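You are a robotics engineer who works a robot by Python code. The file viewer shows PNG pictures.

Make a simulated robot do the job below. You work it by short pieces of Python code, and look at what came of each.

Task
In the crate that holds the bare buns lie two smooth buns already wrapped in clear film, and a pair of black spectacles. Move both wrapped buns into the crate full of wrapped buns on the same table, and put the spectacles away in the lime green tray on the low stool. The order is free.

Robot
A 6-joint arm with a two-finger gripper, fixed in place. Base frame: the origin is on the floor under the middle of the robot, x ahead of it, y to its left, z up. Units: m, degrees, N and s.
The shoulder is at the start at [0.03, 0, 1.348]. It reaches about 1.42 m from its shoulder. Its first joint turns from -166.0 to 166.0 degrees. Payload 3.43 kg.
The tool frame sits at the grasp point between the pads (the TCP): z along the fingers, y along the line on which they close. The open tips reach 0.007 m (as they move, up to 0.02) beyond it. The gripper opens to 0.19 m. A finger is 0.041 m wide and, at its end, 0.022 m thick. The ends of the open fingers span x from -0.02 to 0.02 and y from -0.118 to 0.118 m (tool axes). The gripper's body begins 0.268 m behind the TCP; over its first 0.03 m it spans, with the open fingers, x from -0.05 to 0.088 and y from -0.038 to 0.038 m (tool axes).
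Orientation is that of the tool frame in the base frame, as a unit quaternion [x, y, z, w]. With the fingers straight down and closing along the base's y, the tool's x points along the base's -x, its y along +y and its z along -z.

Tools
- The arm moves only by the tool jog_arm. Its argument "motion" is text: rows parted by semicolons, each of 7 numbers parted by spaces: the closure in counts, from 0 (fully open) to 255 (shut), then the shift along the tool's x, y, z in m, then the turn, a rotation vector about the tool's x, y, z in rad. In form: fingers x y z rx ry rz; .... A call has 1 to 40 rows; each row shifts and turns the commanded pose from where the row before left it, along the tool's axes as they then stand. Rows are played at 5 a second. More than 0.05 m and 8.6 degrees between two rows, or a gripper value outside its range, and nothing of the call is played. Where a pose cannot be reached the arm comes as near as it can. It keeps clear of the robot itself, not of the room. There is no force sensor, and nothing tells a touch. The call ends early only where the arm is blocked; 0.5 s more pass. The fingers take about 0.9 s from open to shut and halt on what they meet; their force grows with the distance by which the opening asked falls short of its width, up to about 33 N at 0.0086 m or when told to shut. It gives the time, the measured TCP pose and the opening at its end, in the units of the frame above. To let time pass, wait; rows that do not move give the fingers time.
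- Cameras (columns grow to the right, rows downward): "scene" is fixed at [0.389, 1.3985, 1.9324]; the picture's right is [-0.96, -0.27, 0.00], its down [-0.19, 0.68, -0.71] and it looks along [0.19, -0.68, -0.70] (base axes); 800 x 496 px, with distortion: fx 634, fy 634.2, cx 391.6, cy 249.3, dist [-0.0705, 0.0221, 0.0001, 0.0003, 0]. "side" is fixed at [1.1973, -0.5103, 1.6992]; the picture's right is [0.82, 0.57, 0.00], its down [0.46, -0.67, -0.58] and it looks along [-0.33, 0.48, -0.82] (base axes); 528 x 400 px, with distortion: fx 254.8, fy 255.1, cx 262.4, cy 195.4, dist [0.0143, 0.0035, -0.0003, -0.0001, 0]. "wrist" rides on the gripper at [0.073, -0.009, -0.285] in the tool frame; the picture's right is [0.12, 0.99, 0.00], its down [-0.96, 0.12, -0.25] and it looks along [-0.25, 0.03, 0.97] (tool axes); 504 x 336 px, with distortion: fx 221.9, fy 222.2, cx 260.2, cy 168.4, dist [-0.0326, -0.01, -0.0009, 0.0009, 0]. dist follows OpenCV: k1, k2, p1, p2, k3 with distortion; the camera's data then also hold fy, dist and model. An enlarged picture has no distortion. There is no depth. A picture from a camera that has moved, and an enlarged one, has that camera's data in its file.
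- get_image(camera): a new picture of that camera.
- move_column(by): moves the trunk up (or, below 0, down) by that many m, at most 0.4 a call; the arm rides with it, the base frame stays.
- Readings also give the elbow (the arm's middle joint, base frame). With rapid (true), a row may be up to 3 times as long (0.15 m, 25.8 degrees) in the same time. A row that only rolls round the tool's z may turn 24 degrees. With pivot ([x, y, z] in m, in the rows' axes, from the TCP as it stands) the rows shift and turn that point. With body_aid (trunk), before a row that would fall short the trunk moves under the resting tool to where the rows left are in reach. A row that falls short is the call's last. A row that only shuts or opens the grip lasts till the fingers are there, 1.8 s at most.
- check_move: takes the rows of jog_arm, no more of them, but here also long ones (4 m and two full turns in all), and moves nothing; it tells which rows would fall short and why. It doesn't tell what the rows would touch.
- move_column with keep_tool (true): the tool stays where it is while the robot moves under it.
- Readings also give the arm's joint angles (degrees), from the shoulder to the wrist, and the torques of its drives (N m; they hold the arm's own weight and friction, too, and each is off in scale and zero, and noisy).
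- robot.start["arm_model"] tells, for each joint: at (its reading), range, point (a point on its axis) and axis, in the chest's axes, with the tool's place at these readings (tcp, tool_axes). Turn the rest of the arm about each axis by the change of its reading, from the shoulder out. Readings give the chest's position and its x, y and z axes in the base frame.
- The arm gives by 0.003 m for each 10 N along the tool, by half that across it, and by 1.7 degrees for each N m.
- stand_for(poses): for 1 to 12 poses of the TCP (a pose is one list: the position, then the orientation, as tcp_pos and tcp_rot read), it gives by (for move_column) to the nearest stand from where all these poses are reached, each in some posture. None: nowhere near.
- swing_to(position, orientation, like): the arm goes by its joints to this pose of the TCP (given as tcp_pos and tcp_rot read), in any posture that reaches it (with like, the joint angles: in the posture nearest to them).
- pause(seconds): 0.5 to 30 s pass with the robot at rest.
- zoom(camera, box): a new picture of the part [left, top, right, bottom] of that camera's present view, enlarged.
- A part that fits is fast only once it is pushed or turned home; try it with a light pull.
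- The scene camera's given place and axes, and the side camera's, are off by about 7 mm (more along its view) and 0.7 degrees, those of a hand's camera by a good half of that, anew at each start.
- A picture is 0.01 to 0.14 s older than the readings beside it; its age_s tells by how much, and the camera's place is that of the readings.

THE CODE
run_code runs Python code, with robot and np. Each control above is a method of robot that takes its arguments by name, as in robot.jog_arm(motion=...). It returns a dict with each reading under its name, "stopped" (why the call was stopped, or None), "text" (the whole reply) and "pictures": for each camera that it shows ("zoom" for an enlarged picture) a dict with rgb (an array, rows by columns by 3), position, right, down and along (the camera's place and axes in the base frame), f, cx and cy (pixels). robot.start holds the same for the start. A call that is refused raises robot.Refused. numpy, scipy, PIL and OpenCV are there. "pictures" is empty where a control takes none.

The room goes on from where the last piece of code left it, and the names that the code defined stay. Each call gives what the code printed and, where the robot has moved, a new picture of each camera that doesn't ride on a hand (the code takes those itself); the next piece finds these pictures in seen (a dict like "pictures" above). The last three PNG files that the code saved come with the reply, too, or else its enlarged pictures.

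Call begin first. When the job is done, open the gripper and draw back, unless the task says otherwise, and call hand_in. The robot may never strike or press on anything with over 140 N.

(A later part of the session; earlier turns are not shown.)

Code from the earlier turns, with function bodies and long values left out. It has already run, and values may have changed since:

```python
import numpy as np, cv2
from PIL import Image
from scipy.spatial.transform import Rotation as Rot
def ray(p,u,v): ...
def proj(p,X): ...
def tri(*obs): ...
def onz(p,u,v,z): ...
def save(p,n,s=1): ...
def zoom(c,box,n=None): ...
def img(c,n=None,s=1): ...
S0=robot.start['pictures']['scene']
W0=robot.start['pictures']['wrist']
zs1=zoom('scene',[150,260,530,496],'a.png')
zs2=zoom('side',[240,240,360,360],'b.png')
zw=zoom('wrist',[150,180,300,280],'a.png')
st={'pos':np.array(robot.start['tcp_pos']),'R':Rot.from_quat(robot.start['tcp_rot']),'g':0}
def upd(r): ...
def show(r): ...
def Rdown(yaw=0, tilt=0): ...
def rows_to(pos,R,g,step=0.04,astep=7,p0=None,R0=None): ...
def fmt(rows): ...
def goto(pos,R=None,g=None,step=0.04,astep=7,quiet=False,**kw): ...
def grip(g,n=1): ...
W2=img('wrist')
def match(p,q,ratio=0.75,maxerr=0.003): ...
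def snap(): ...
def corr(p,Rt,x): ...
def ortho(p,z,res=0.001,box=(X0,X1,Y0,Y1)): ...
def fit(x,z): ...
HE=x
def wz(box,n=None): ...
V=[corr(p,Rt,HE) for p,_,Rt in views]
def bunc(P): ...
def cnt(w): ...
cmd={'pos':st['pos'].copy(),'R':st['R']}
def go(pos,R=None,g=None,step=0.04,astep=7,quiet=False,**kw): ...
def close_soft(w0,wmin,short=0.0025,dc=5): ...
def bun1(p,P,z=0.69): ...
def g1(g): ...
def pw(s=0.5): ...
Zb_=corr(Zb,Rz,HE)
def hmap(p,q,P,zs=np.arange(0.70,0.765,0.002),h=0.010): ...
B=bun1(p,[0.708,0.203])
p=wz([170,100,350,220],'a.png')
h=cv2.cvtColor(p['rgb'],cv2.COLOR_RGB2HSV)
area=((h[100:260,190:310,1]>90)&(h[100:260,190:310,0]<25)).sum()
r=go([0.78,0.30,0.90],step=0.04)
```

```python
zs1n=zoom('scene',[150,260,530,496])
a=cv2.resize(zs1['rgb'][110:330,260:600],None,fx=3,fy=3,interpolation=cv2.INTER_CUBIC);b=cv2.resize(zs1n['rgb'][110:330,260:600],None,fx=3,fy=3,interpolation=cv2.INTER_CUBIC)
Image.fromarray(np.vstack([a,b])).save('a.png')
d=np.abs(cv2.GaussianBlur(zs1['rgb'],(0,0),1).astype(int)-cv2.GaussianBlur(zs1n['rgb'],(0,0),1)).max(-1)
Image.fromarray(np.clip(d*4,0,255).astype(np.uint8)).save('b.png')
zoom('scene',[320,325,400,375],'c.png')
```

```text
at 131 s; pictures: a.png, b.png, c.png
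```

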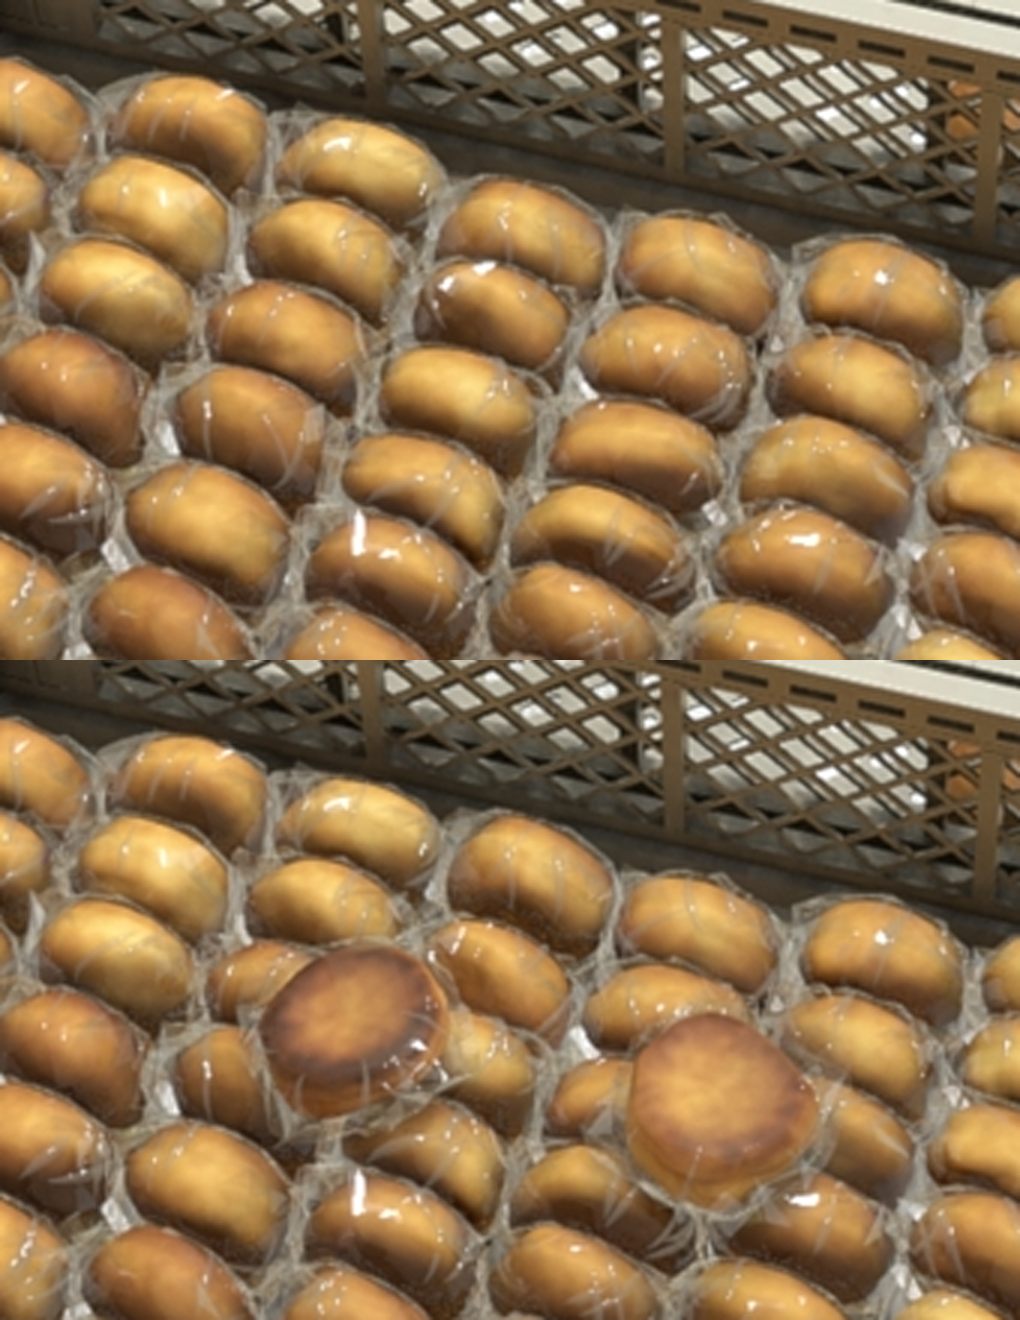

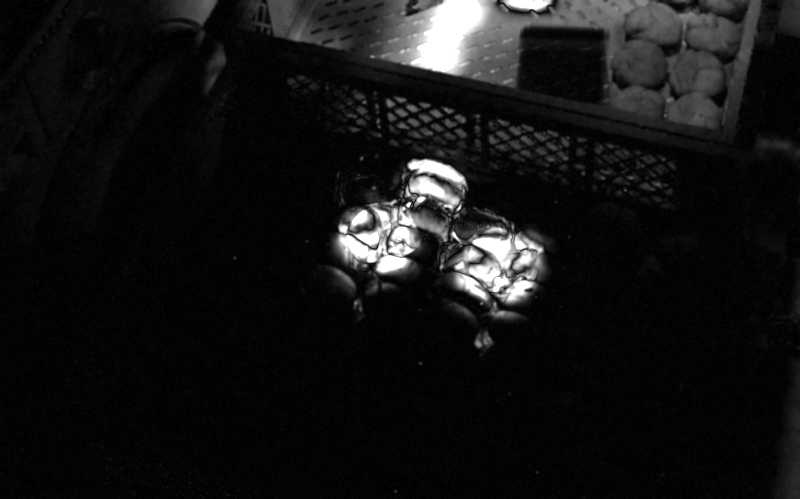

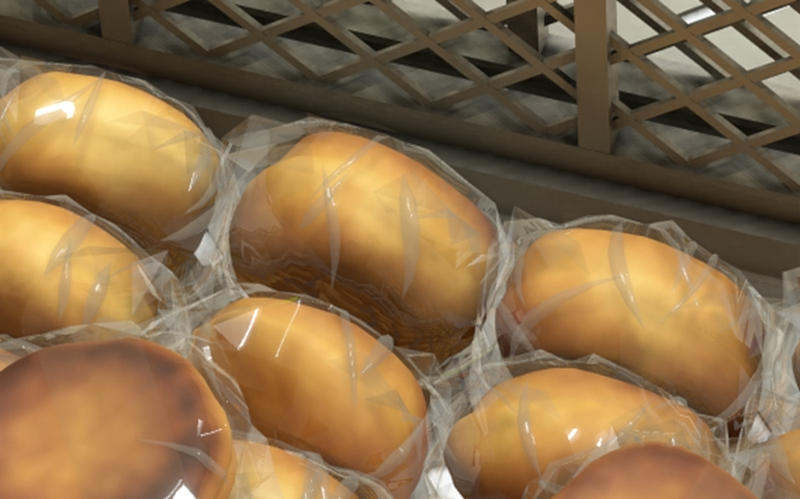

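```python
r=go([0.70,0.50,0.95],Rdown(45),g=100,quiet=True)
r=go([0.70,0.70,0.953],Rdown(90))
pw()
Zb2=wz([180,40,420,200])
Zb3=wz([220,60,310,120],'b.png')
bx=(0.62,0.82,0.51,0.70)
Image.fromarray(np.hstack([ortho(Zb_,0.725,0.0004,bx),ortho(Zb2,0.725,0.0004,bx)])).save('a.png')
```

```text
t 134.9 pos [0.6963, 0.7, 0.9513] rot [0.708, -0.706, -0.001, 0.002] w 0.1154 stopped None 
  q [-46.4, 70.8, 0.0, 41.9, 0.0, 67.4, -43.8] tau [-1.42, -55.8, -1.6, -16.39, 0.08, 0.4, 0.48] elbow [0.4101, 0.3997, 1.4941]
 pause t 135.4 0.1154 [0.6963, 0.6997, 0.952]
at 135 s; pictures: scene, side, b.png, a.png
```

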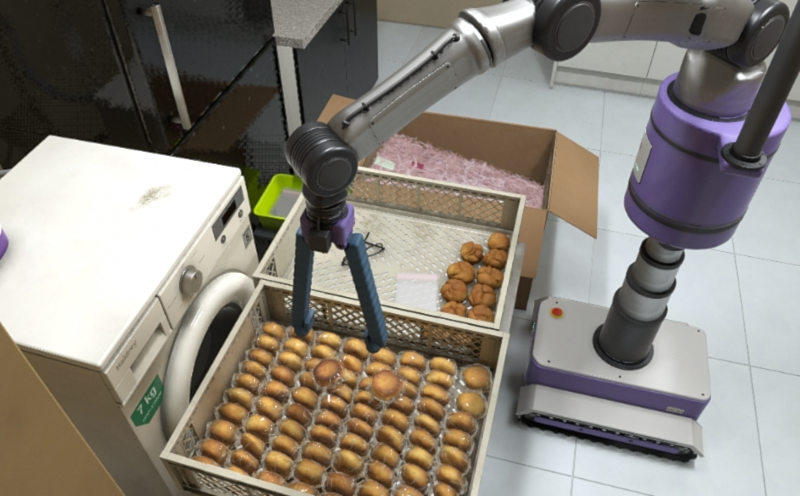

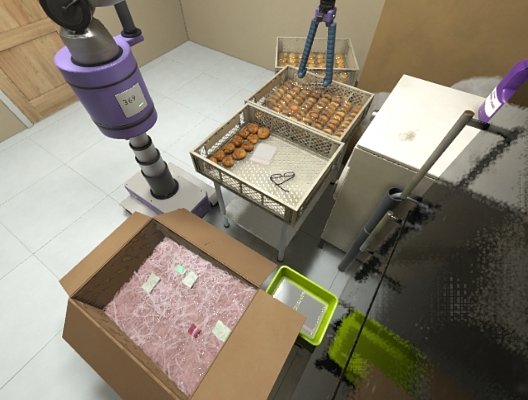

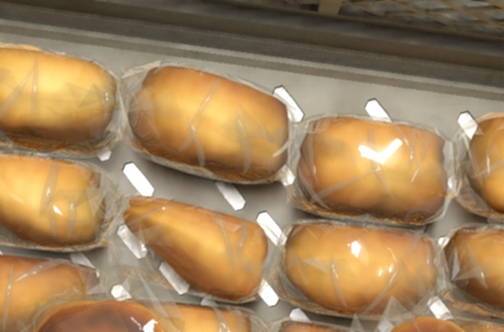

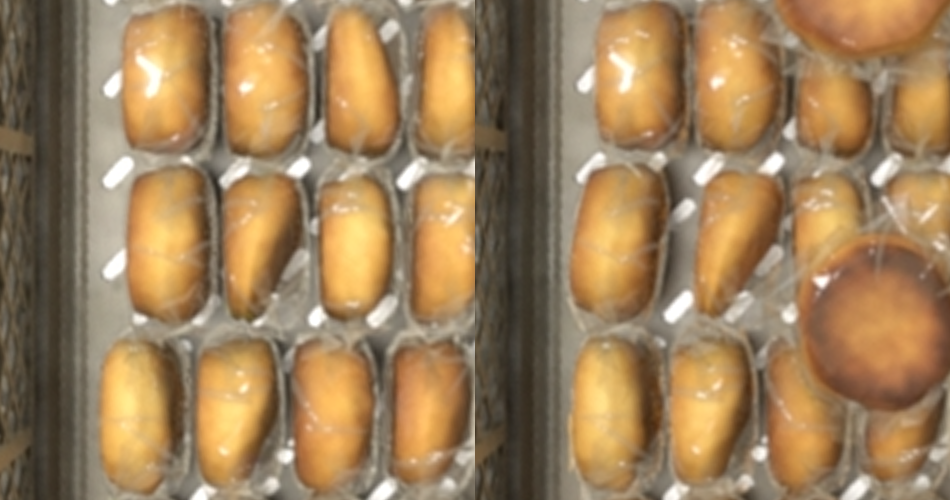

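```python
r=go([0.78,0.30,0.97],Rdown(30),g=0,quiet=True)
r=go([0.90,-0.05,0.97],Rdown(0),quiet=True);pw()
T1=wz([130,90,400,270],'a.png')
r=go([1.10,-0.16,0.95],Rdown(-8,22));pw()
T2=wz([130,20,400,200],'b.png')
T2f=corr(img('wrist','c.png',2),st['R'],HE)
```

```text
pause t 140.9 0.1898 [0.9015, -0.0513, 0.9691]
t 142.6 pos [1.1012, -0.1591, 0.9513] rot [0.067, 0.98, -0.014, 0.187] w 0.1898 stopped None 
  q [8.5, 66.8, 0.0, 55.3, 0.4, 36.3, -1.0] tau [-1.88, -57.3, -1.7, -14.91, -0.03, -0.4, 0.44] elbow [0.5664, -0.0783, 1.533]
 pause t 143.1 0.1898 [1.1023, -0.1589, 0.9518]
at 143 s; pictures: scene, side, a.png, b.png, c.png
```

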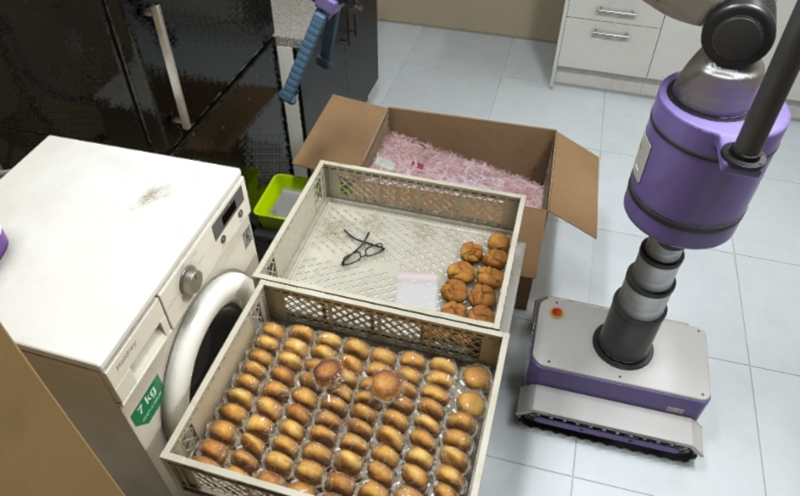

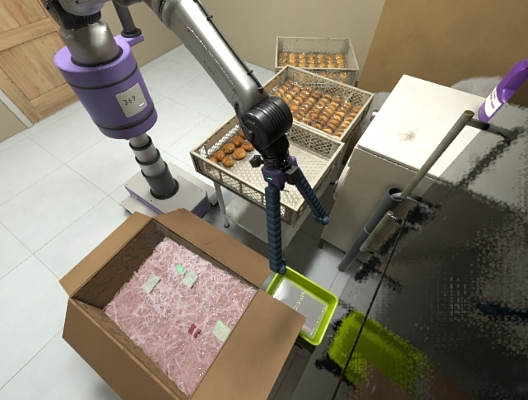

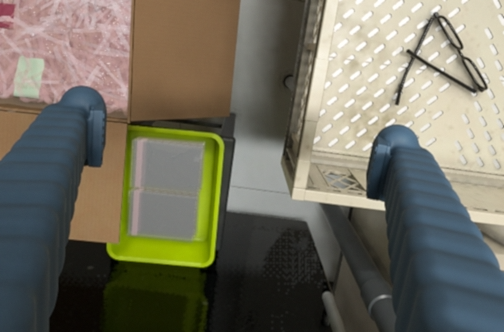

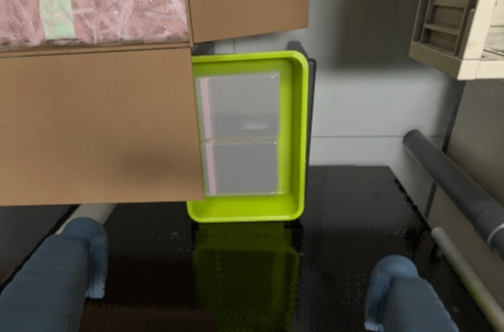

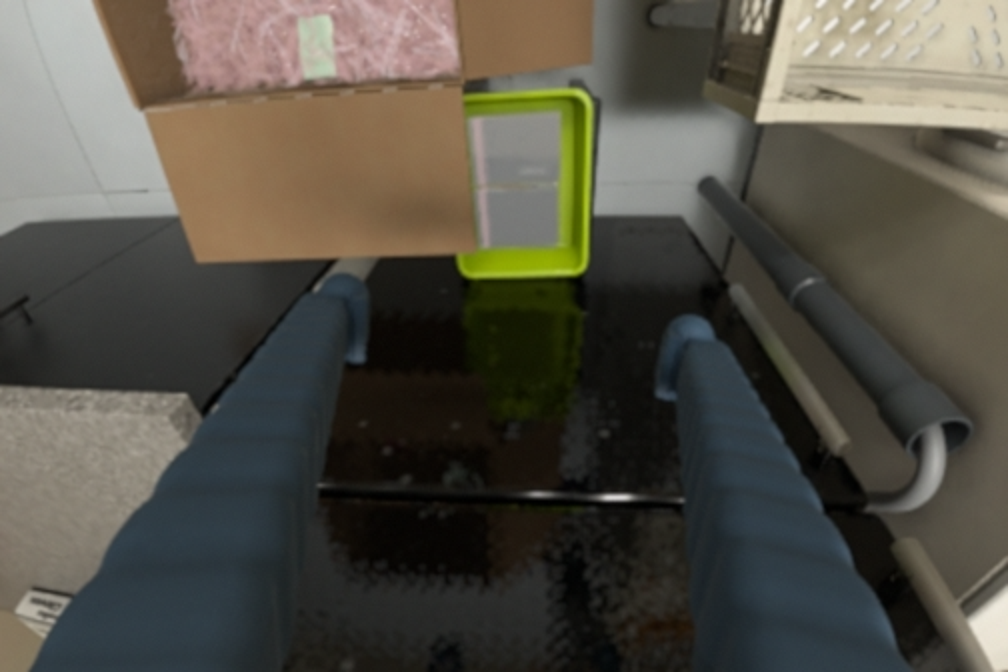

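```python
zwc=corr(zw,Rot.from_quat(robot.start['tcp_rot']),HE)
print('flap1 corner(+y flap, far end)',tri((T1,229,117),(T2,309,27),(zwc,407,43)), tri((T1,229,117),(T2,309,27),(zs2,189,84)))
print('box corner',tri((T1,129,122),(T2,192,46),(zwc,267,73)),tri((T1,129,122),(T2,192,46),(zs2,129,160)))
print('flap2 corner',tri((T1,119,243),(T2,203,200),(zwc,250,252)),tri((T1,119,243),(T2,203,200),(zs2,285,259)))
print('rim near +y',tri((T1,221,136),(T2,304,54),(zwc,398,80)),tri((T1,221,136),(T2,304,54),(zs2,205,88)))
print('rim far +y',tri((T1,211,265),(T2,301,217),(zwc,381,272)),tri((T1,211,265),(T2,301,217),(zs2,389,193)))
print('rim far -y',tri((T1,109,256),(T2,190,219),(zwc,223,260)),tri((T1,109,256),(T2,190,219),(zs2,322,348)))
print('bag near +y',tri((T1,204,141),(T2,279,73),(zwc,366,84)),tri((T1,204,141),(T2,279,73),(zs2,213,127)))
print('bag far +y',tri((T1,195,241),(T2,277,193),(zwc,350,231)),tri((T1,195,241),(T2,277,193),(zs2,348,219)))
print('bag far -y',tri((T1,128,235),(T2,205,195),(zwc,256,224)),tri((T1,128,235),(T2,205,195),(zs2,299,318)))
print('flap1 other corner',onz(corr(W2,Rdown(90),HE),753/2,165/2,0.6),onz(corr(W2,Rdown(90),HE),360/2,130/2,0.6))
for tilt in (20,25,30,35,40):
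    for P in ([1.13,-0.13,0.41],[1.17,-0.13,0.41]):
        try: print(tilt,P,robot.stand_for(poses=[[*P,*Rdown(-6,tilt).as_quat()]])['text'])
        except robot.Refused as e: print(e)
```

```text
flap1 corner(+y flap, far end) (array([ 0.9903, -0.0684,  0.3917]), [0.0022, 0.002, 0.0013]) (array([ 0.9912, -0.0687,  0.3882]), [0.0018, 0.0028, 0.0014])
box corner (array([ 0.9999, -0.2483,  0.5262]), [0.0019, 0.0011, 0.0012]) (array([ 1.0014, -0.2495,  0.522 ]), [0.0018, 0.0016, 0.0009])
flap2 corner (array([ 1.2293, -0.2454,  0.5593]), [0.0006, 0.0008, 0.0014]) (array([ 1.232 , -0.2463,  0.556 ]), [0.0007, 0.0008, 0.0014])
rim near +y (array([ 1.0227, -0.0791,  0.4483]), [0.0017, 0.0021, 0.0008]) (array([ 1.0235, -0.0794,  0.4447]), [0.0015, 0.0027, 0.0013])
rim far +y (array([ 1.3122, -0.0663,  0.4626]), [0.0016, 0.0014, 0.0011]) (array([ 1.314 , -0.0669,  0.4601]), [0.0011, 0.002, 0.0008])
rim far -y (array([ 1.3157, -0.2908,  0.4675]), [0.0008, 0.0012, 0.0009]) (array([ 1.3206, -0.2909,  0.4627]), [0.0015, 0.0033, 0.0047])
bag near +y (array([ 1.0568, -0.1174,  0.3916]), [0.0041, 0.0036, 0.0018]) (array([ 1.0559, -0.1146,  0.4013]), [0.0064, 0.0023, 0.0053])
bag far +y (array([ 1.2854, -0.1133,  0.4115]), [0.0017, 0.0014, 0.0013]) (array([ 1.2866, -0.1133,  0.4078]), [0.0021, 0.001, 0.0013])
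bag far -y (array([ 1.2705, -0.2561,  0.4464]), [0.0022, 0.0041, 0.0061]) (array([ 1.2874, -0.2651,  0.4163]), [0.0015, 0.0015, 0.0002])
flap1 other corner [ 0.4234 -0.0542  0.6   ] [ 0.9104 -0.0356  0.6   ]
20 [1.13, -0.13, 0.41] by: None
20 [1.17, -0.13, 0.41] by: None
25 [1.13, -0.13, 0.41] by: None
25 [1.17, -0.13, 0.41] by: None
30 [1.13, -0.13, 0.41] by: -0.3
30 [1.17, -0.13, 0.41] by: None
35 [1.13, -0.13, 0.41] by: -0.3
35 [1.17, -0.13, 0.41] by: None
40 [1.13, -0.13, 0.41] by: -0.3
40 [1.17, -0.13, 0.41] by: -0.3
at 143 s; pictures: scene, side
```

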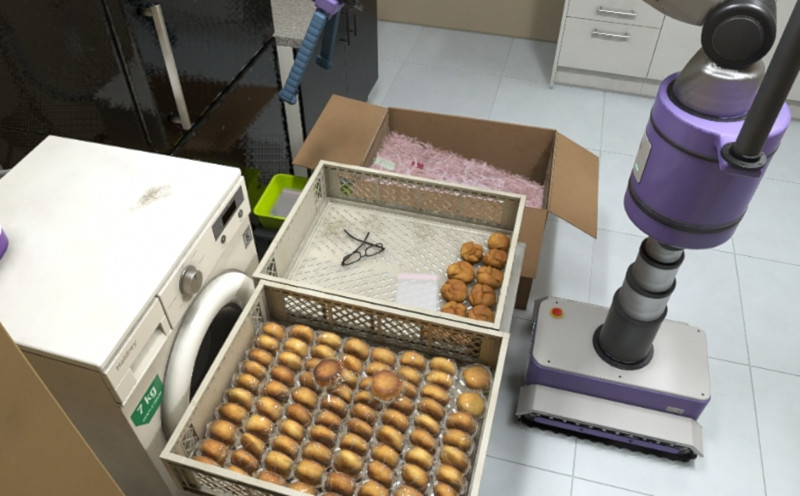

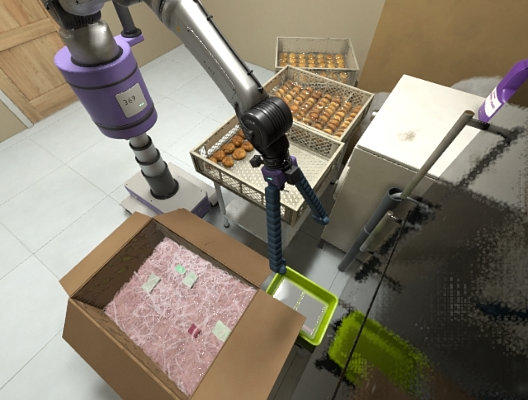

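```python
r=go([0.88,0.05,0.96],Rdown(15,25),g=cnt(0.12),quiet=True)
r=go([0.80,0.24,0.88],Rdown(45,32),quiet=True)
r=go([0.83,0.27,0.78],step=0.025);pw()
G1=wz([185,80,335,180],'a.png')
r=go([0.80,0.30,0.78],step=0.025);pw()
G2=wz([160,80,310,180],'b.png')
GS=zoom('scene',[335,220,405,275],'c.png')
```

```text
t 149.0 pos [0.829, 0.2697, 0.7784] rot [-0.368, 0.888, 0.107, 0.253] w 0.1205 stopped None 
  q [-9.9, 64.9, 0.0, 105.1, 132.0, 24.5, -165.5] tau [-1.18, -48.85, -1.0, -6.17, -0.18, 1.16, 0.58] elbow [0.5559, 0.0912, 1.5517]
 pause t 149.5 0.1205 [0.8294, 0.2697, 0.7798]
t 150.3 pos [0.8001, 0.301, 0.7816] rot [-0.368, 0.888, 0.106, 0.255] w 0.1205 stopped None 
  q [-13.2, 64.1, 0.0, 108.9, 141.0, 26.3, -171.8] tau [-1.7, -47.04, -0.09, -4.49, 0.26, 0.98, 0.18] elbow [0.5465, 0.1226, 1.558]
 pause t 150.8 0.1205 [0.8001, 0.301, 0.7813]
at 151 s; pictures: scene, side, a.png, b.png, c.png
```

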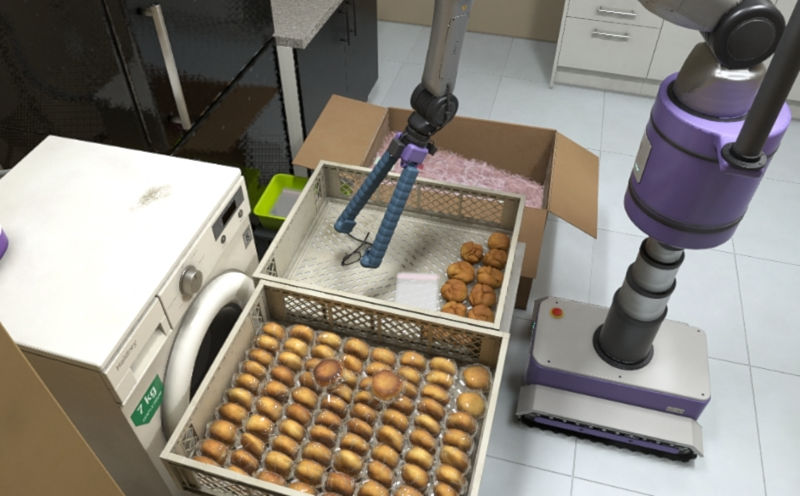

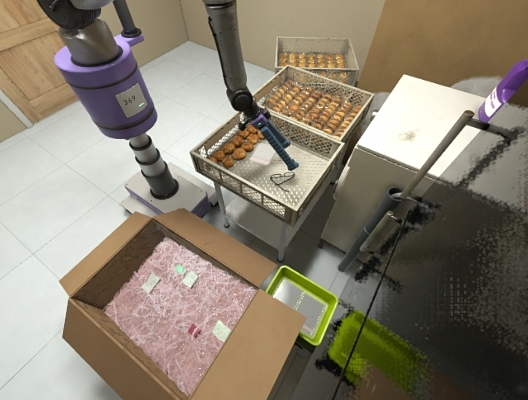

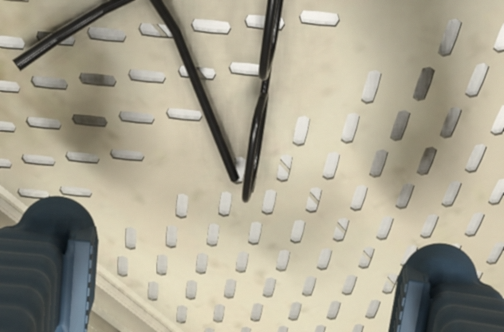

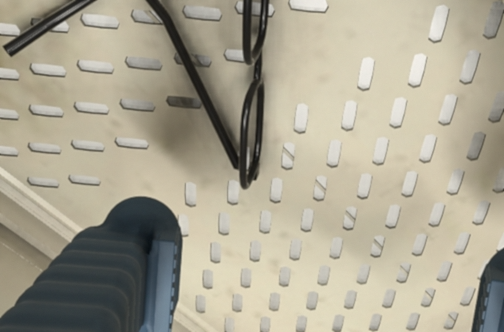

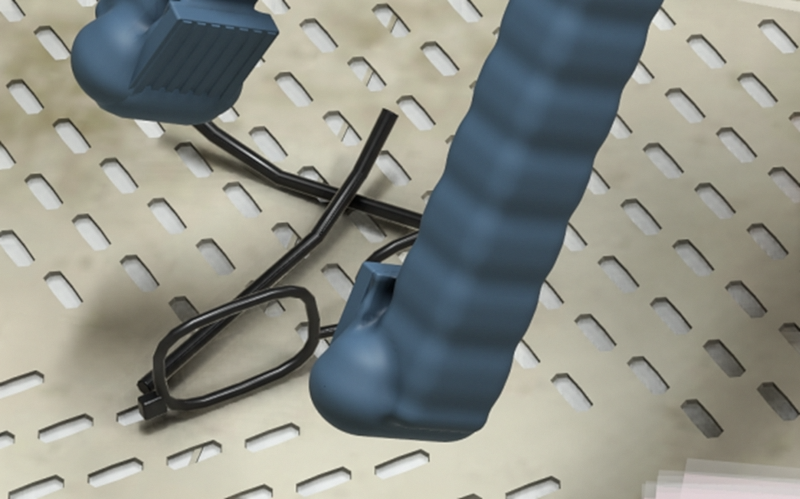

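```python
W2c=corr(W2,Rdown(90),HE)
print('near flap corner',tri((S0,596,238),(W2c,903/2,55/2)),'flap1 near',tri((W0,290,32),(W2c,753/2,165/2)))
r=go([0.80,0.24,0.86],step=0.025)
r=robot.move_column(by=-0.2,keep_tool=True);upd(r);print(r['text'])
```

```text
near flap corner (array([ 0.1447, -0.2787,  0.4474]), [0.0043, 0.0043]) flap1 near (array([ 0.3201, -0.0916,  0.3878]), [0.0016, 0.0016])
t 152.0 pos [0.7977, 0.2395, 0.8587] rot [-0.37, 0.887, 0.108, 0.254] w 0.1205 stopped None 
  q [-7.7, 56.1, 0.0, 113.8, 129.2, 24.8, -164.9] tau [-1.24, -45.02, -2.03, -6.04, 0.11, 1.0, 0.35] elbow [0.5252, 0.0672, 1.6256]
t: 155.5
tcp_pos: [0.7993, 0.2399, 0.8617]
tcp_rot: [-0.369, 0.888, 0.106, 0.254]
grip_width: 0.1205
joint angles: [-7.7, 37.1, 0.0, 115.4, 86.8, 18.9, -119.5]
joint torques: [-1.7, -37.91, -2.2, -9.77, 0.16, 0.52, 0.37]
elbow: [0.4071, 0.0508, 1.5764]
trunk travel left (down, up): [-0.125, 0.315]
chest position: [0.0009, -0.0, 1.1462]
chest axes: [[1.0, 0.0, -0.0008], [0.0, 1.0, 0.0], [0.0008, 0.0, 1.0]]
at 155 s; pictures: scene, side
```

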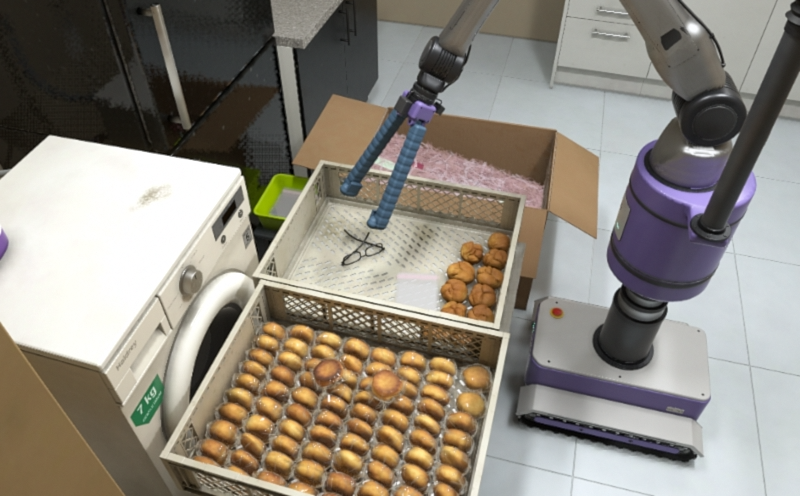

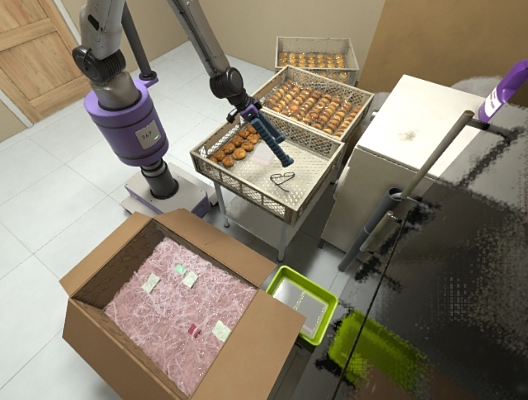

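```python
r=robot.move_column(by=-0.12,keep_tool=True);upd(r);show(r);print(r['chest position'],r['trunk travel left (down, up)'])
cmd['pos']=st['pos'].copy();cmd['R']=st['R']
def chk(wps):
    rows=[];p0=cmd['pos'];R0=cmd['R']
    for P,R in wps:
        rows+=rows_to(P,R,st['g'],0.1,20,p0,R0);p0=np.array(P,float);R0=R
    try: print(robot.check_move(motion=fmt(rows))['text'])
    except robot.Refused as e: print('refused',e)
for xx in (1.13,1.15):
    chk([([0.85,0.15,0.90],Rdown(30,32)),([1.0,-0.13,0.90],Rdown(0,32)),([1.14,-0.13,0.70],Rdown(0,32)),([xx,-0.135,0.42],Rdown(0,32))])
```

```text
t 157.8 pos [0.7996, 0.2403, 0.8612] rot [-0.368, 0.888, 0.107, 0.254] w 0.1205 stopped None 
  q [-7.7, 27.9, 0.0, 111.8, 54.9, 23.3, -85.5] tau [-2.07, -35.21, -2.31, -12.89, 0.5, 0.01, 0.19] elbow [0.3346, 0.0379, 1.5117]
[0.0001, 0.0004, 1.0287] [-0.005, 0.435]
every row is in reach
every row is in reach
at 158 s; pictures: scene, side
```

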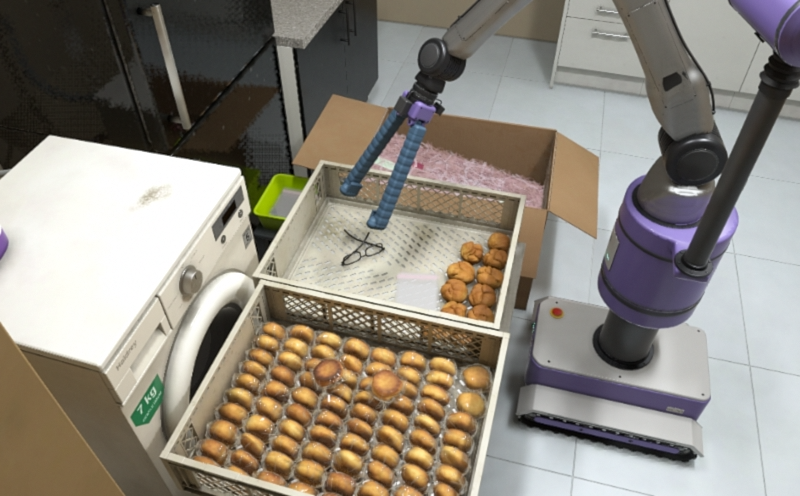

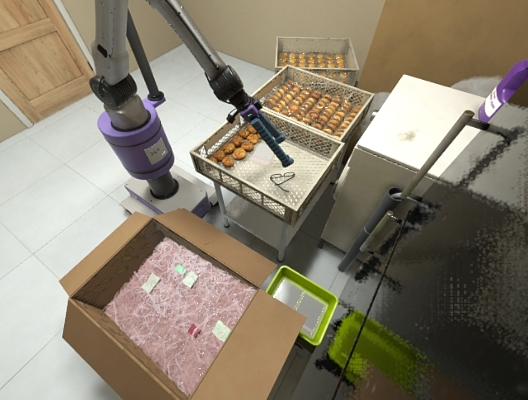

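```python
r=go([0.85,0.15,0.91],Rdown(30,32),g=cnt(0.07),quiet=True)
r=go([1.02,-0.14,0.91],Rdown(0,32),quiet=True)
r=go([1.10,-0.14,0.72],Rdown(0,32));pw()
T3=wz([160,30,370,170])
r=go([1.12,-0.14,0.58],step=0.025);pw()
T4=wz([140,40,380,200],'a.png')
zoom('side',[180,120,380,350],'b.png')
zoom('scene',[220,60,460,260],'c.png')
```

```text
t 163.1 pos [1.1, -0.1395, 0.7183] rot [-0.003, 0.961, 0.001, 0.276] w 0.0698 stopped None 
  q [9.4, 56.1, 0.0, 73.1, 15.2, 19.8, -22.6] tau [-1.47, -53.7, -2.51, -12.88, 0.19, -0.99, 0.28] elbow [0.5194, -0.0814, 1.3124]
 pause t 163.6 0.0698 [1.1003, -0.1396, 0.7186]
t 165.3 pos [1.1211, -0.1408, 0.5826] rot [-0.002, 0.961, 0.0, 0.276] w 0.0698 stopped None 
  q [9.2, 67.4, 0.0, 67.1, 20.2, 14.6, -27.8] tau [-1.23, -56.51, -1.88, -13.89, -0.07, -0.98, 0.42] elbow [0.5673, -0.0869, 1.2088]
 pause t 165.8 0.0698 [1.121, -0.1406, 0.5821]
at 166 s; pictures: scene, side, a.png, b.png, c.png
```

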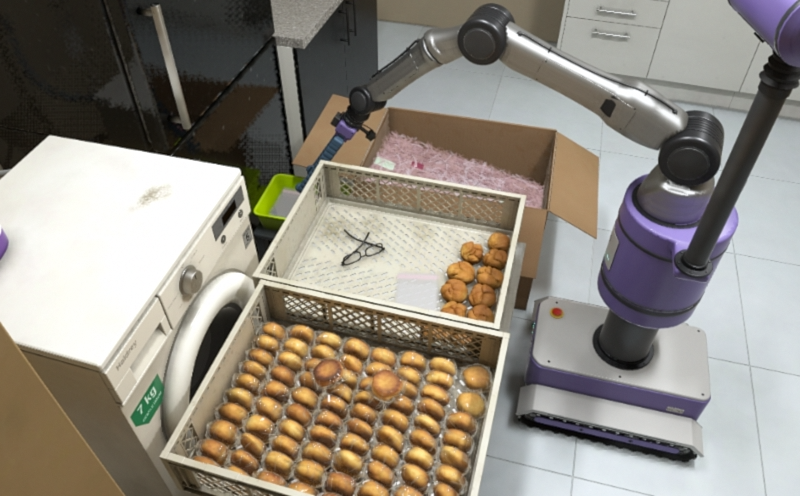

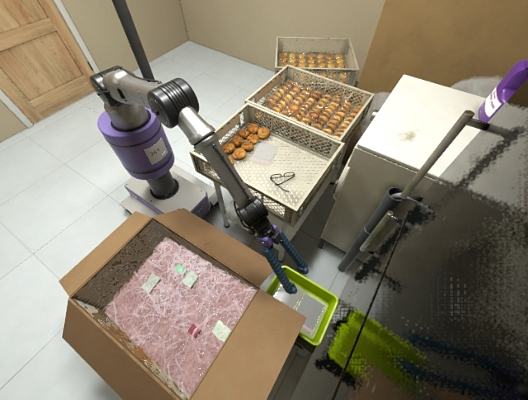

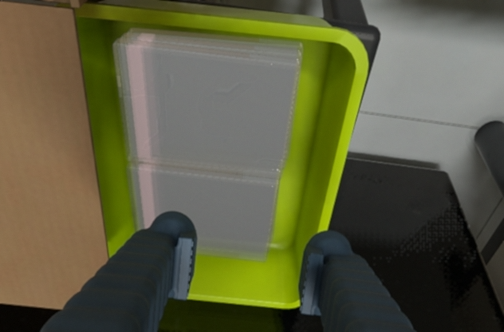

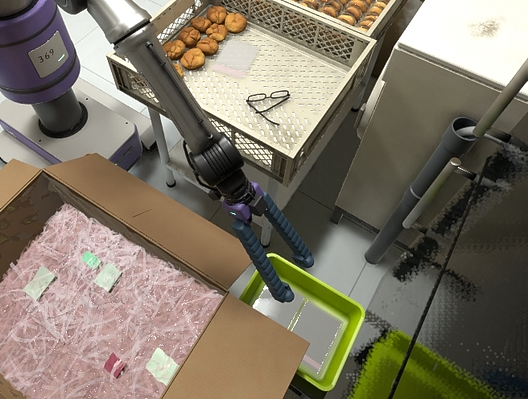

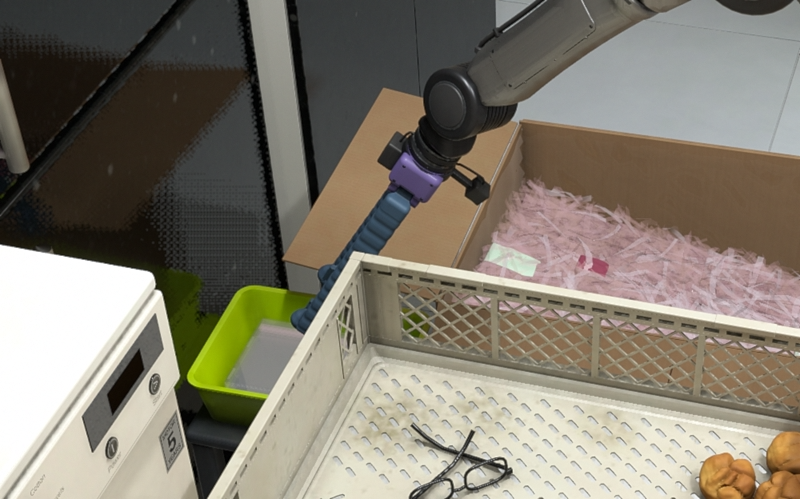

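```python
r=go([1.15,-0.085,0.61],step=0.025);pw()
T5=wz([130,30,310,150],'a.png')
r=go([1.15,-0.20,0.63],step=0.025);pw()
T6=wz([180,30,360,150],'b.png')
bx=(1.0,1.34,-0.32,-0.04)
ims=[]
for z in (0.39,0.41):
    ims.append(np.hstack([ortho(p,z,0.0008,bx) for p in (T4,T5,T6,T1)]))
Image.fromarray(np.vstack(ims)).save('c.png')
```

```text
t 166.9 pos [1.1499, -0.0845, 0.6067] rot [-0.002, 0.961, 0.0, 0.276] w 0.0698 stopped None 
  q [5.5, 67.8, 0.0, 62.1, 9.3, 18.4, -13.7] tau [-0.66, -57.28, -1.94, -13.28, -0.01, -0.83, 0.27] elbow [0.5713, -0.0528, 1.1999]
 pause t 167.4 0.0698 [1.15, -0.0847, 0.6066]
t 168.9 pos [1.1503, -0.2006, 0.6297] rot [-0.002, 0.962, 0.002, 0.275] w 0.0698 stopped None 
  q [12.7, 68.4, 0.0, 57.1, 17.4, 24.1, -27.0] tau [-0.69, -55.83, -2.59, -13.14, 0.24, -0.89, 0.18] elbow [0.5663, -0.1198, 1.1966]
 pause t 169.4 0.0698 [1.1505, -0.2003, 0.6299]
at 169 s; pictures: scene, side, a.png, b.png, c.png
```

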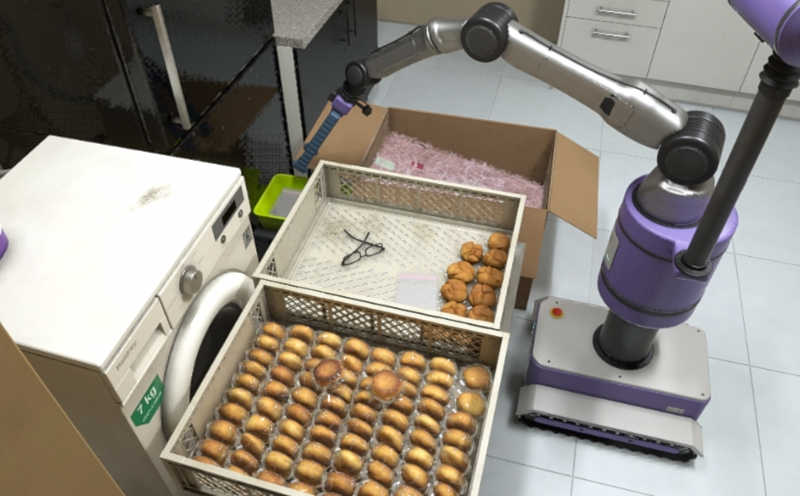

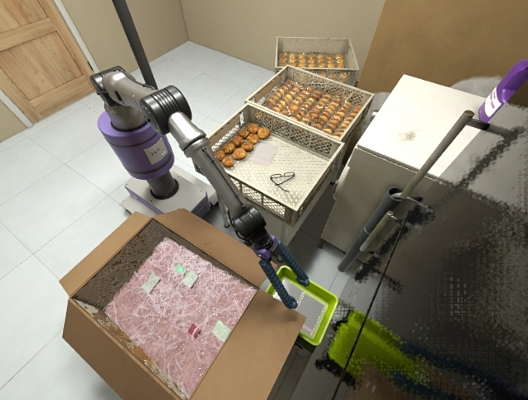

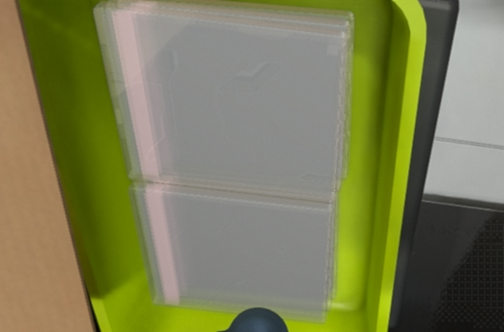

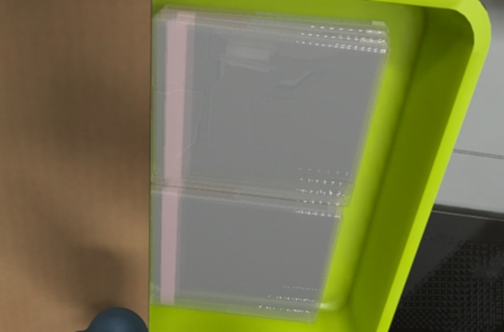

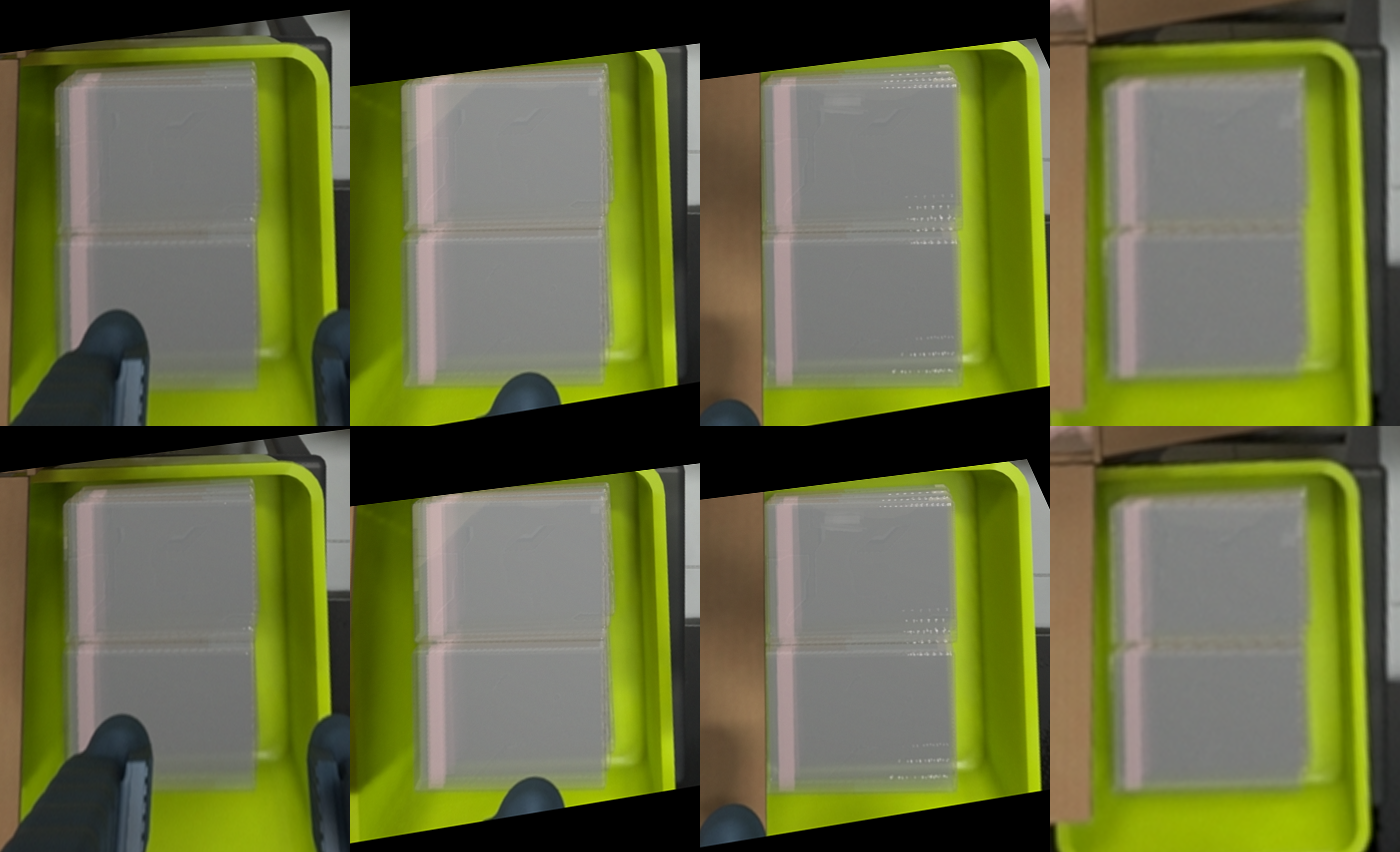

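```python
print(tri((T5,254,76),(T6,296,82),(T4,233,91)),tri((T5,171,66),(T4,169,82)))
print(tri((T5,172,303),(T6,167,303)),tri((T5,153,191),(T6,172,193),(T4,145,168)))
for P in [(1.093,-0.175),(1.095,-0.226),(1.10,-0.255),(1.15,-0.255),(1.22,-0.255),(1.18,-0.18)]:
    zs_=np.arange(0.38,0.44,0.002)
    print(P,hmap(T5,T6,P,zs_,0.014),hmap(T4,T6,P,zs_,0.014),hmap(T4,T5,P,zs_,0.014))
r=go([1.10,-0.14,0.75],quiet=True)
r=go([1.02,-0.14,0.91],quiet=True)
r=go([0.85,0.15,0.91],Rdown(30,32),quiet=True)
r=go([0.785,0.225,0.80],Rdown(45,32),g=cnt(0.10));pw()
G3=wz([170,50,350,170],'a.png')
r=go([0.76,0.26,0.78],step=0.025);pw()
G4=wz([150,60,330,180],'b.png')
```

```text
(array([ 1.0869, -0.1714,  0.414 ]), [0.0012, 0.001, 0.0022]) (array([ 1.0865, -0.224 ,  0.4154]), [0.001, 0.001])
(array([ 1.2878, -0.2505,  0.4118]), [0.0009, 0.0009]) (array([ 1.1801, -0.2511,  0.4103]), [0.0003, 0.0006, 0.0007])
(1.093, -0.175) (np.float64(0.422), np.float64(0.42)) (np.float64(0.41), np.float64(0.56)) (np.float64(0.418), np.float64(0.68))
(1.095, -0.226) (np.float64(0.43), np.float64(0.56)) (np.float64(0.438), np.float64(0.73)) (np.float64(0.414), np.float64(0.64))
(1.1, -0.255) (np.float64(0.412), np.float64(0.85)) (np.float64(0.404), np.float64(0.84)) (np.float64(0.416), np.float64(0.86))
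(1.15, -0.255) (np.float64(0.408), np.float64(0.77)) (np.float64(0.406), np.float64(0.86)) (np.float64(0.41), np.float64(0.92))
(1.22, -0.255) (np.float64(0.408), np.float64(0.88)) (np.float64(0.408), np.float64(0.93)) (np.float64(0.408), np.float64(0.93))
(1.18, -0.18) (np.float64(0.434), np.float64(0.62)) (np.float64(0.404), np.float64(0.7)) (np.float64(0.414), np.float64(0.82))
t 175.7 pos [0.7861, 0.2235, 0.8009] rot [-0.368, 0.888, 0.101, 0.255] w 0.0998 stopped None 
  q [-6.7, 31.2, 0.0, 116.3, 72.3, 19.7, -105.3] tau [-0.71, -35.85, -1.15, -9.79, 0.32, 0.24, 0.31] elbow [0.3633, 0.0397, 1.4921]
 pause t 176.2 0.0998 [0.786, 0.2233, 0.8008]
t 177.1 pos [0.7582, 0.2595, 0.7778] rot [-0.37, 0.888, 0.103, 0.254] w 0.0998 stopped None 
  q [-10.4, 31.8, 0.0, 119.9, 86.4, 17.4, -117.0] tau [-2.24, -35.85, -2.47, -9.88, 0.16, 0.55, 0.38] elbow [0.3635, 0.0621, 1.4901]
 pause t 177.6 0.0998 [0.7587, 0.2587, 0.7789]
at 178 s; pictures: scene, side, a.png, b.png
```

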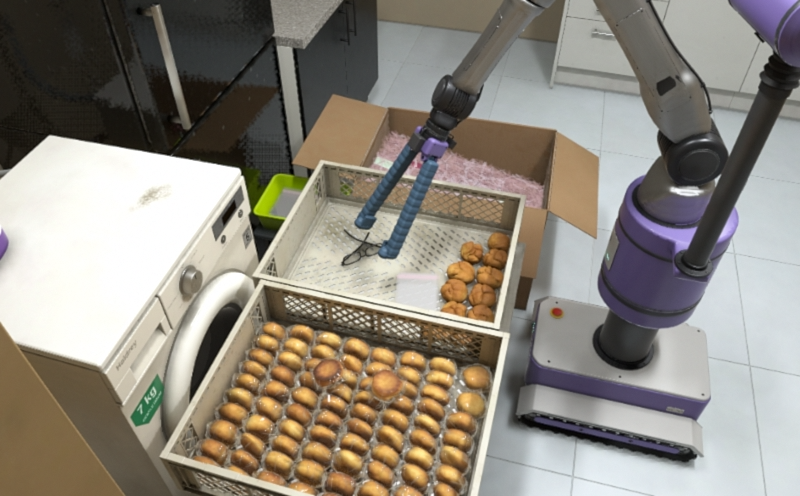

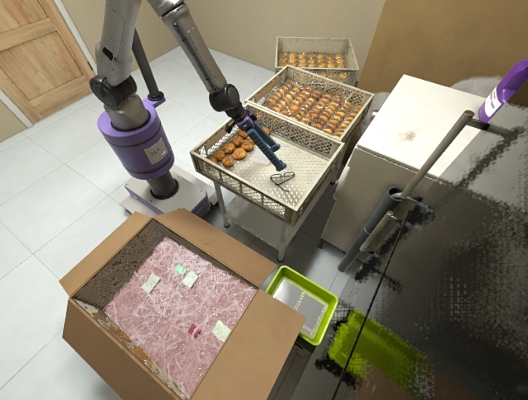

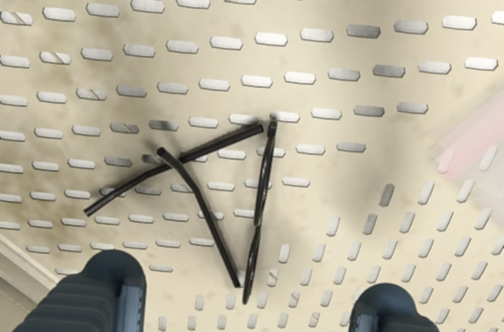

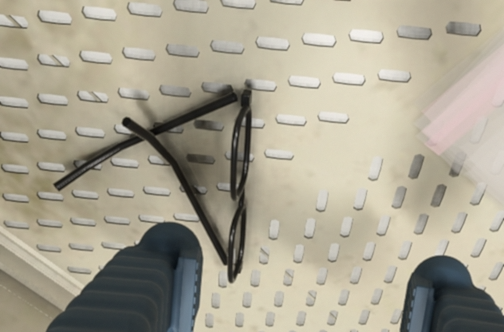

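```python
O0=np.array([0.7585,0.196]);uh=np.array([np.cos(np.radians(45)),np.sin(np.radians(45))]);vh=np.array([uh[1],-uh[0]])
us=np.arange(-0.01,0.145,0.001);vs=np.arange(-0.015,0.125,0.001);zz=np.arange(0.665,0.715,0.001)
U,Vv,Zz=np.meshgrid(us,vs,zz,indexing='ij')
Pts=np.stack([O0[0]+U*uh[0]+Vv*vh[0],O0[1]+U*uh[1]+Vv*vh[1],Zz],-1).reshape(-1,3)
def pj(p,X):
    d=X-p['position'];w=d@p['along'];return np.stack([d@p['right']/w*p['f']+p['cx'],d@p['down']/w*p['f']+p['cy']],-1)
sc=np.zeros(len(Pts));nn=np.zeros(len(Pts))
for p in V+[G1,G2,G3,G4]:
    g=cv2.cvtColor(p['rgb'],cv2.COLOR_RGB2GRAY);dt=cv2.distanceTransform((g>105).astype(np.uint8),cv2.DIST_L2,3)
    uv=pj(p,Pts);ok=(uv[:,0]>0)&(uv[:,0]<g.shape[1]-1)&(uv[:,1]>0)&(uv[:,1]<g.shape[0]-1)
    i=np.round(uv[ok]).astype(int);dist=np.linalg.norm(p['position']-[0.8,0.24,0.69])
    sc[ok]+=np.minimum(dt[i[:,1],i[:,0]]*dist/p['f']*1000,5)**2;nn[ok]+=1
E=np.sqrt(sc/np.maximum(nn,1)).reshape(U.shape)
top=E.min(2);zi=zz[E.argmin(2)]
im=cv2.resize(np.clip(top*120,0,255).astype(np.uint8).T,None,fx=6,fy=6,interpolation=cv2.INTER_NEAREST);im=cv2.cvtColor(im,cv2.COLOR_GRAY2RGB)
fr=E[:,vs<0.012,:].min(1)
im2=cv2.cvtColor(cv2.resize(np.clip(fr*120,0,255).astype(np.uint8).T[::-1],None,fx=6,fy=6,interpolation=cv2.INTER_NEAREST),cv2.COLOR_GRAY2RGB)
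for u in np.arange(0,0.141,0.02): cv2.putText(im,'|%d'%round(u*1000),(int((u+0.01)*6000),12),0,0.45,(255,0,0),1)
for v in np.arange(0,0.121,0.02): cv2.putText(im,'-%d'%round(v*1000),(0,int((v+0.015)*6000)+6),0,0.45,(255,0,0),1)
for z in np.arange(0.67,0.711,0.01): cv2.putText(im2,'-%d'%round(z*1000),(0,int((0.715-z)*6000)+2),0,0.45,(255,0,0),1)
Image.fromarray(np.vstack([im,im2])).save('a.png')
for u in np.arange(0.01,0.13,0.01):
    i=np.argmin(abs(us-u));m=(vs>0.012)&(vs<0.07)
    e=E[i][m];j,k=np.unravel_index(e.argmin(),e.shape);
    e2=E[i][vs<0.012][:,zz>0.69];j2,k2=np.unravel_index(e2.argmin(),e2.shape)
    print(round(u,3),'temple v,z',round(vs[m][j],3),round(zz[k],3),round(e.min(),2),' top rim v,z',round(vs[j2],3),round(zz[zz>0.69][k2],3),round(e2.min(),2))
```

```text
0.01 temple v,z 0.018 0.671 0.0  top rim v,z 0.0 0.705 0.0
0.02 temple v,z 0.033 0.674 0.0  top rim v,z 0.002 0.703 0.0
0.03 temple v,z 0.047 0.684 0.0  top rim v,z 0.002 0.701 0.0
0.04 temple v,z 0.046 0.678 0.0  top rim v,z 0.001 0.701 0.39
0.05 temple v,z 0.041 0.68 0.0  top rim v,z 0.001 0.703 0.0
0.06 temple v,z 0.036 0.68 0.0  top rim v,z -0.001 0.69 0.43
0.07 temple v,z 0.033 0.674 0.0  top rim v,z 0.0 0.69 0.42
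0.08 temple v,z 0.028 0.674 0.0  top rim v,z 0.003 0.7 0.12
0.09 temple v,z 0.023 0.676 0.0  top rim v,z 0.003 0.703 0.0
0.1 temple v,z 0.018 0.679 0.0  top rim v,z 0.002 0.701 0.0
0.11 temple v,z 0.014 0.684 0.0  top rim v,z 0.002 0.702 0.0
0.12 temple v,z 0.012 0.672 0.0  top rim v,z 0.002 0.7 0.21
at 178 s; pictures: a.png
```

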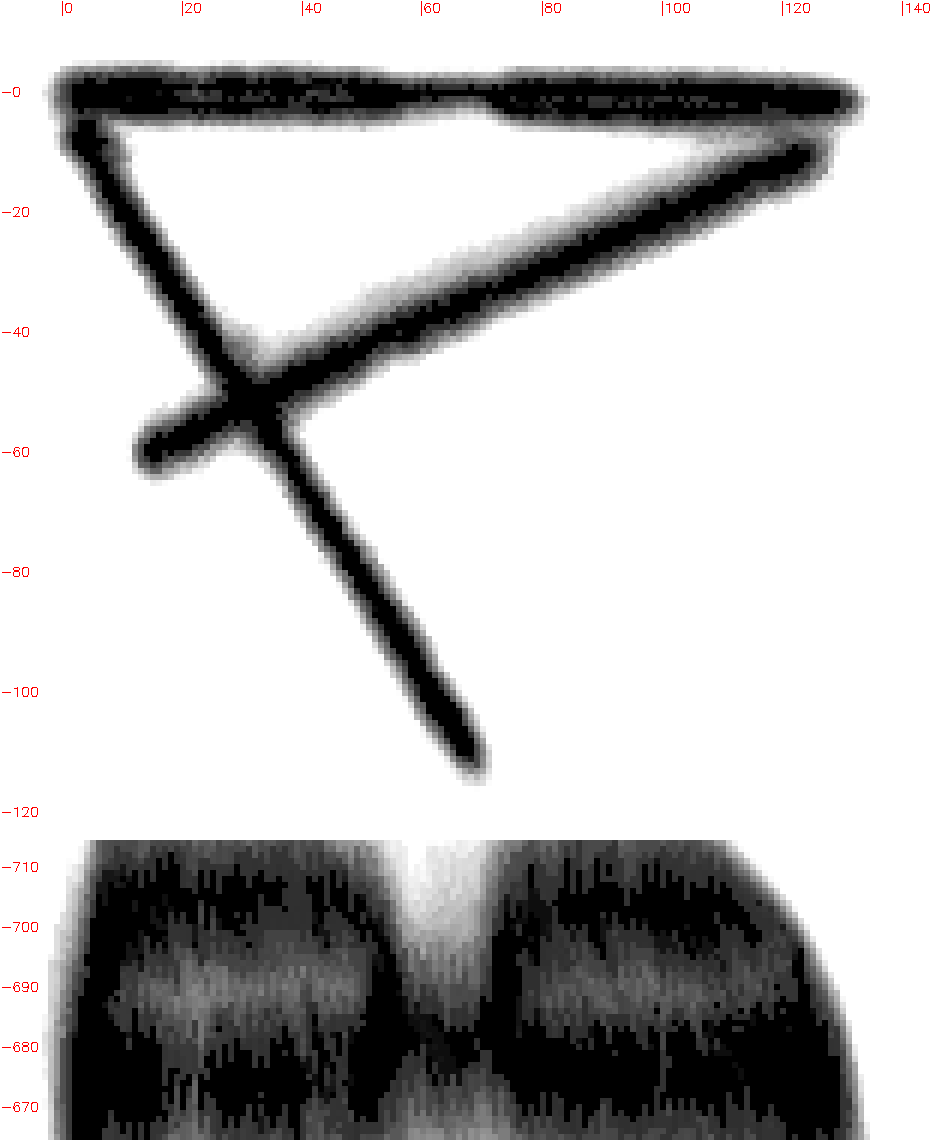

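```python
def UV(u,v,z): return np.array([*(O0+u*uh+v*vh),z])
def toUV(P): d=np.array(P[:2])-O0;return np.array([d@uh,d@vh,P[2]]).round(4)
Rg=Rdown(44.3,32)
r=go(UV(0.05,0.001,0.775),Rg,g=cnt(0.02),step=0.02,quiet=True)
r=go(UV(0.057,0.001,0.745),step=0.01);pw();print(toUV(st['pos']))
G5=wz([200,100,320,180],'a.png')
print(proj(G5,[UV(0.01,0.001,0.704),UV(0.057,0.001,0.704),UV(0.12,0.002,0.702),st['pos']]))
zoom('scene',[330,205,420,275],'b.png')
zoom('side',[250,155,305,197],'c.png')
```

```text
t 179.8 pos [0.7975, 0.2345, 0.7441] rot [-0.365, 0.89, 0.105, 0.253] w 0.0203 stopped None 
  q [-7.6, 36.8, 0.0, 115.6, 86.3, 18.5, -118.6] tau [-0.48, -38.19, -2.3, -10.42, 0.25, 0.35, 0.36] elbow [0.4058, 0.0512, 1.4587]
 pause t 180.3 0.0203 [0.7976, 0.2344, 0.7438]
[5.480e-02 5.000e-04 7.438e-01]
[[266.63700678  87.92709841]
 [252.66387903 200.86891789]
 [235.87088714 315.53985512]
 [247.08825343 277.80447682]]
at 180 s; pictures: scene, side, a.png, b.png, c.png
```

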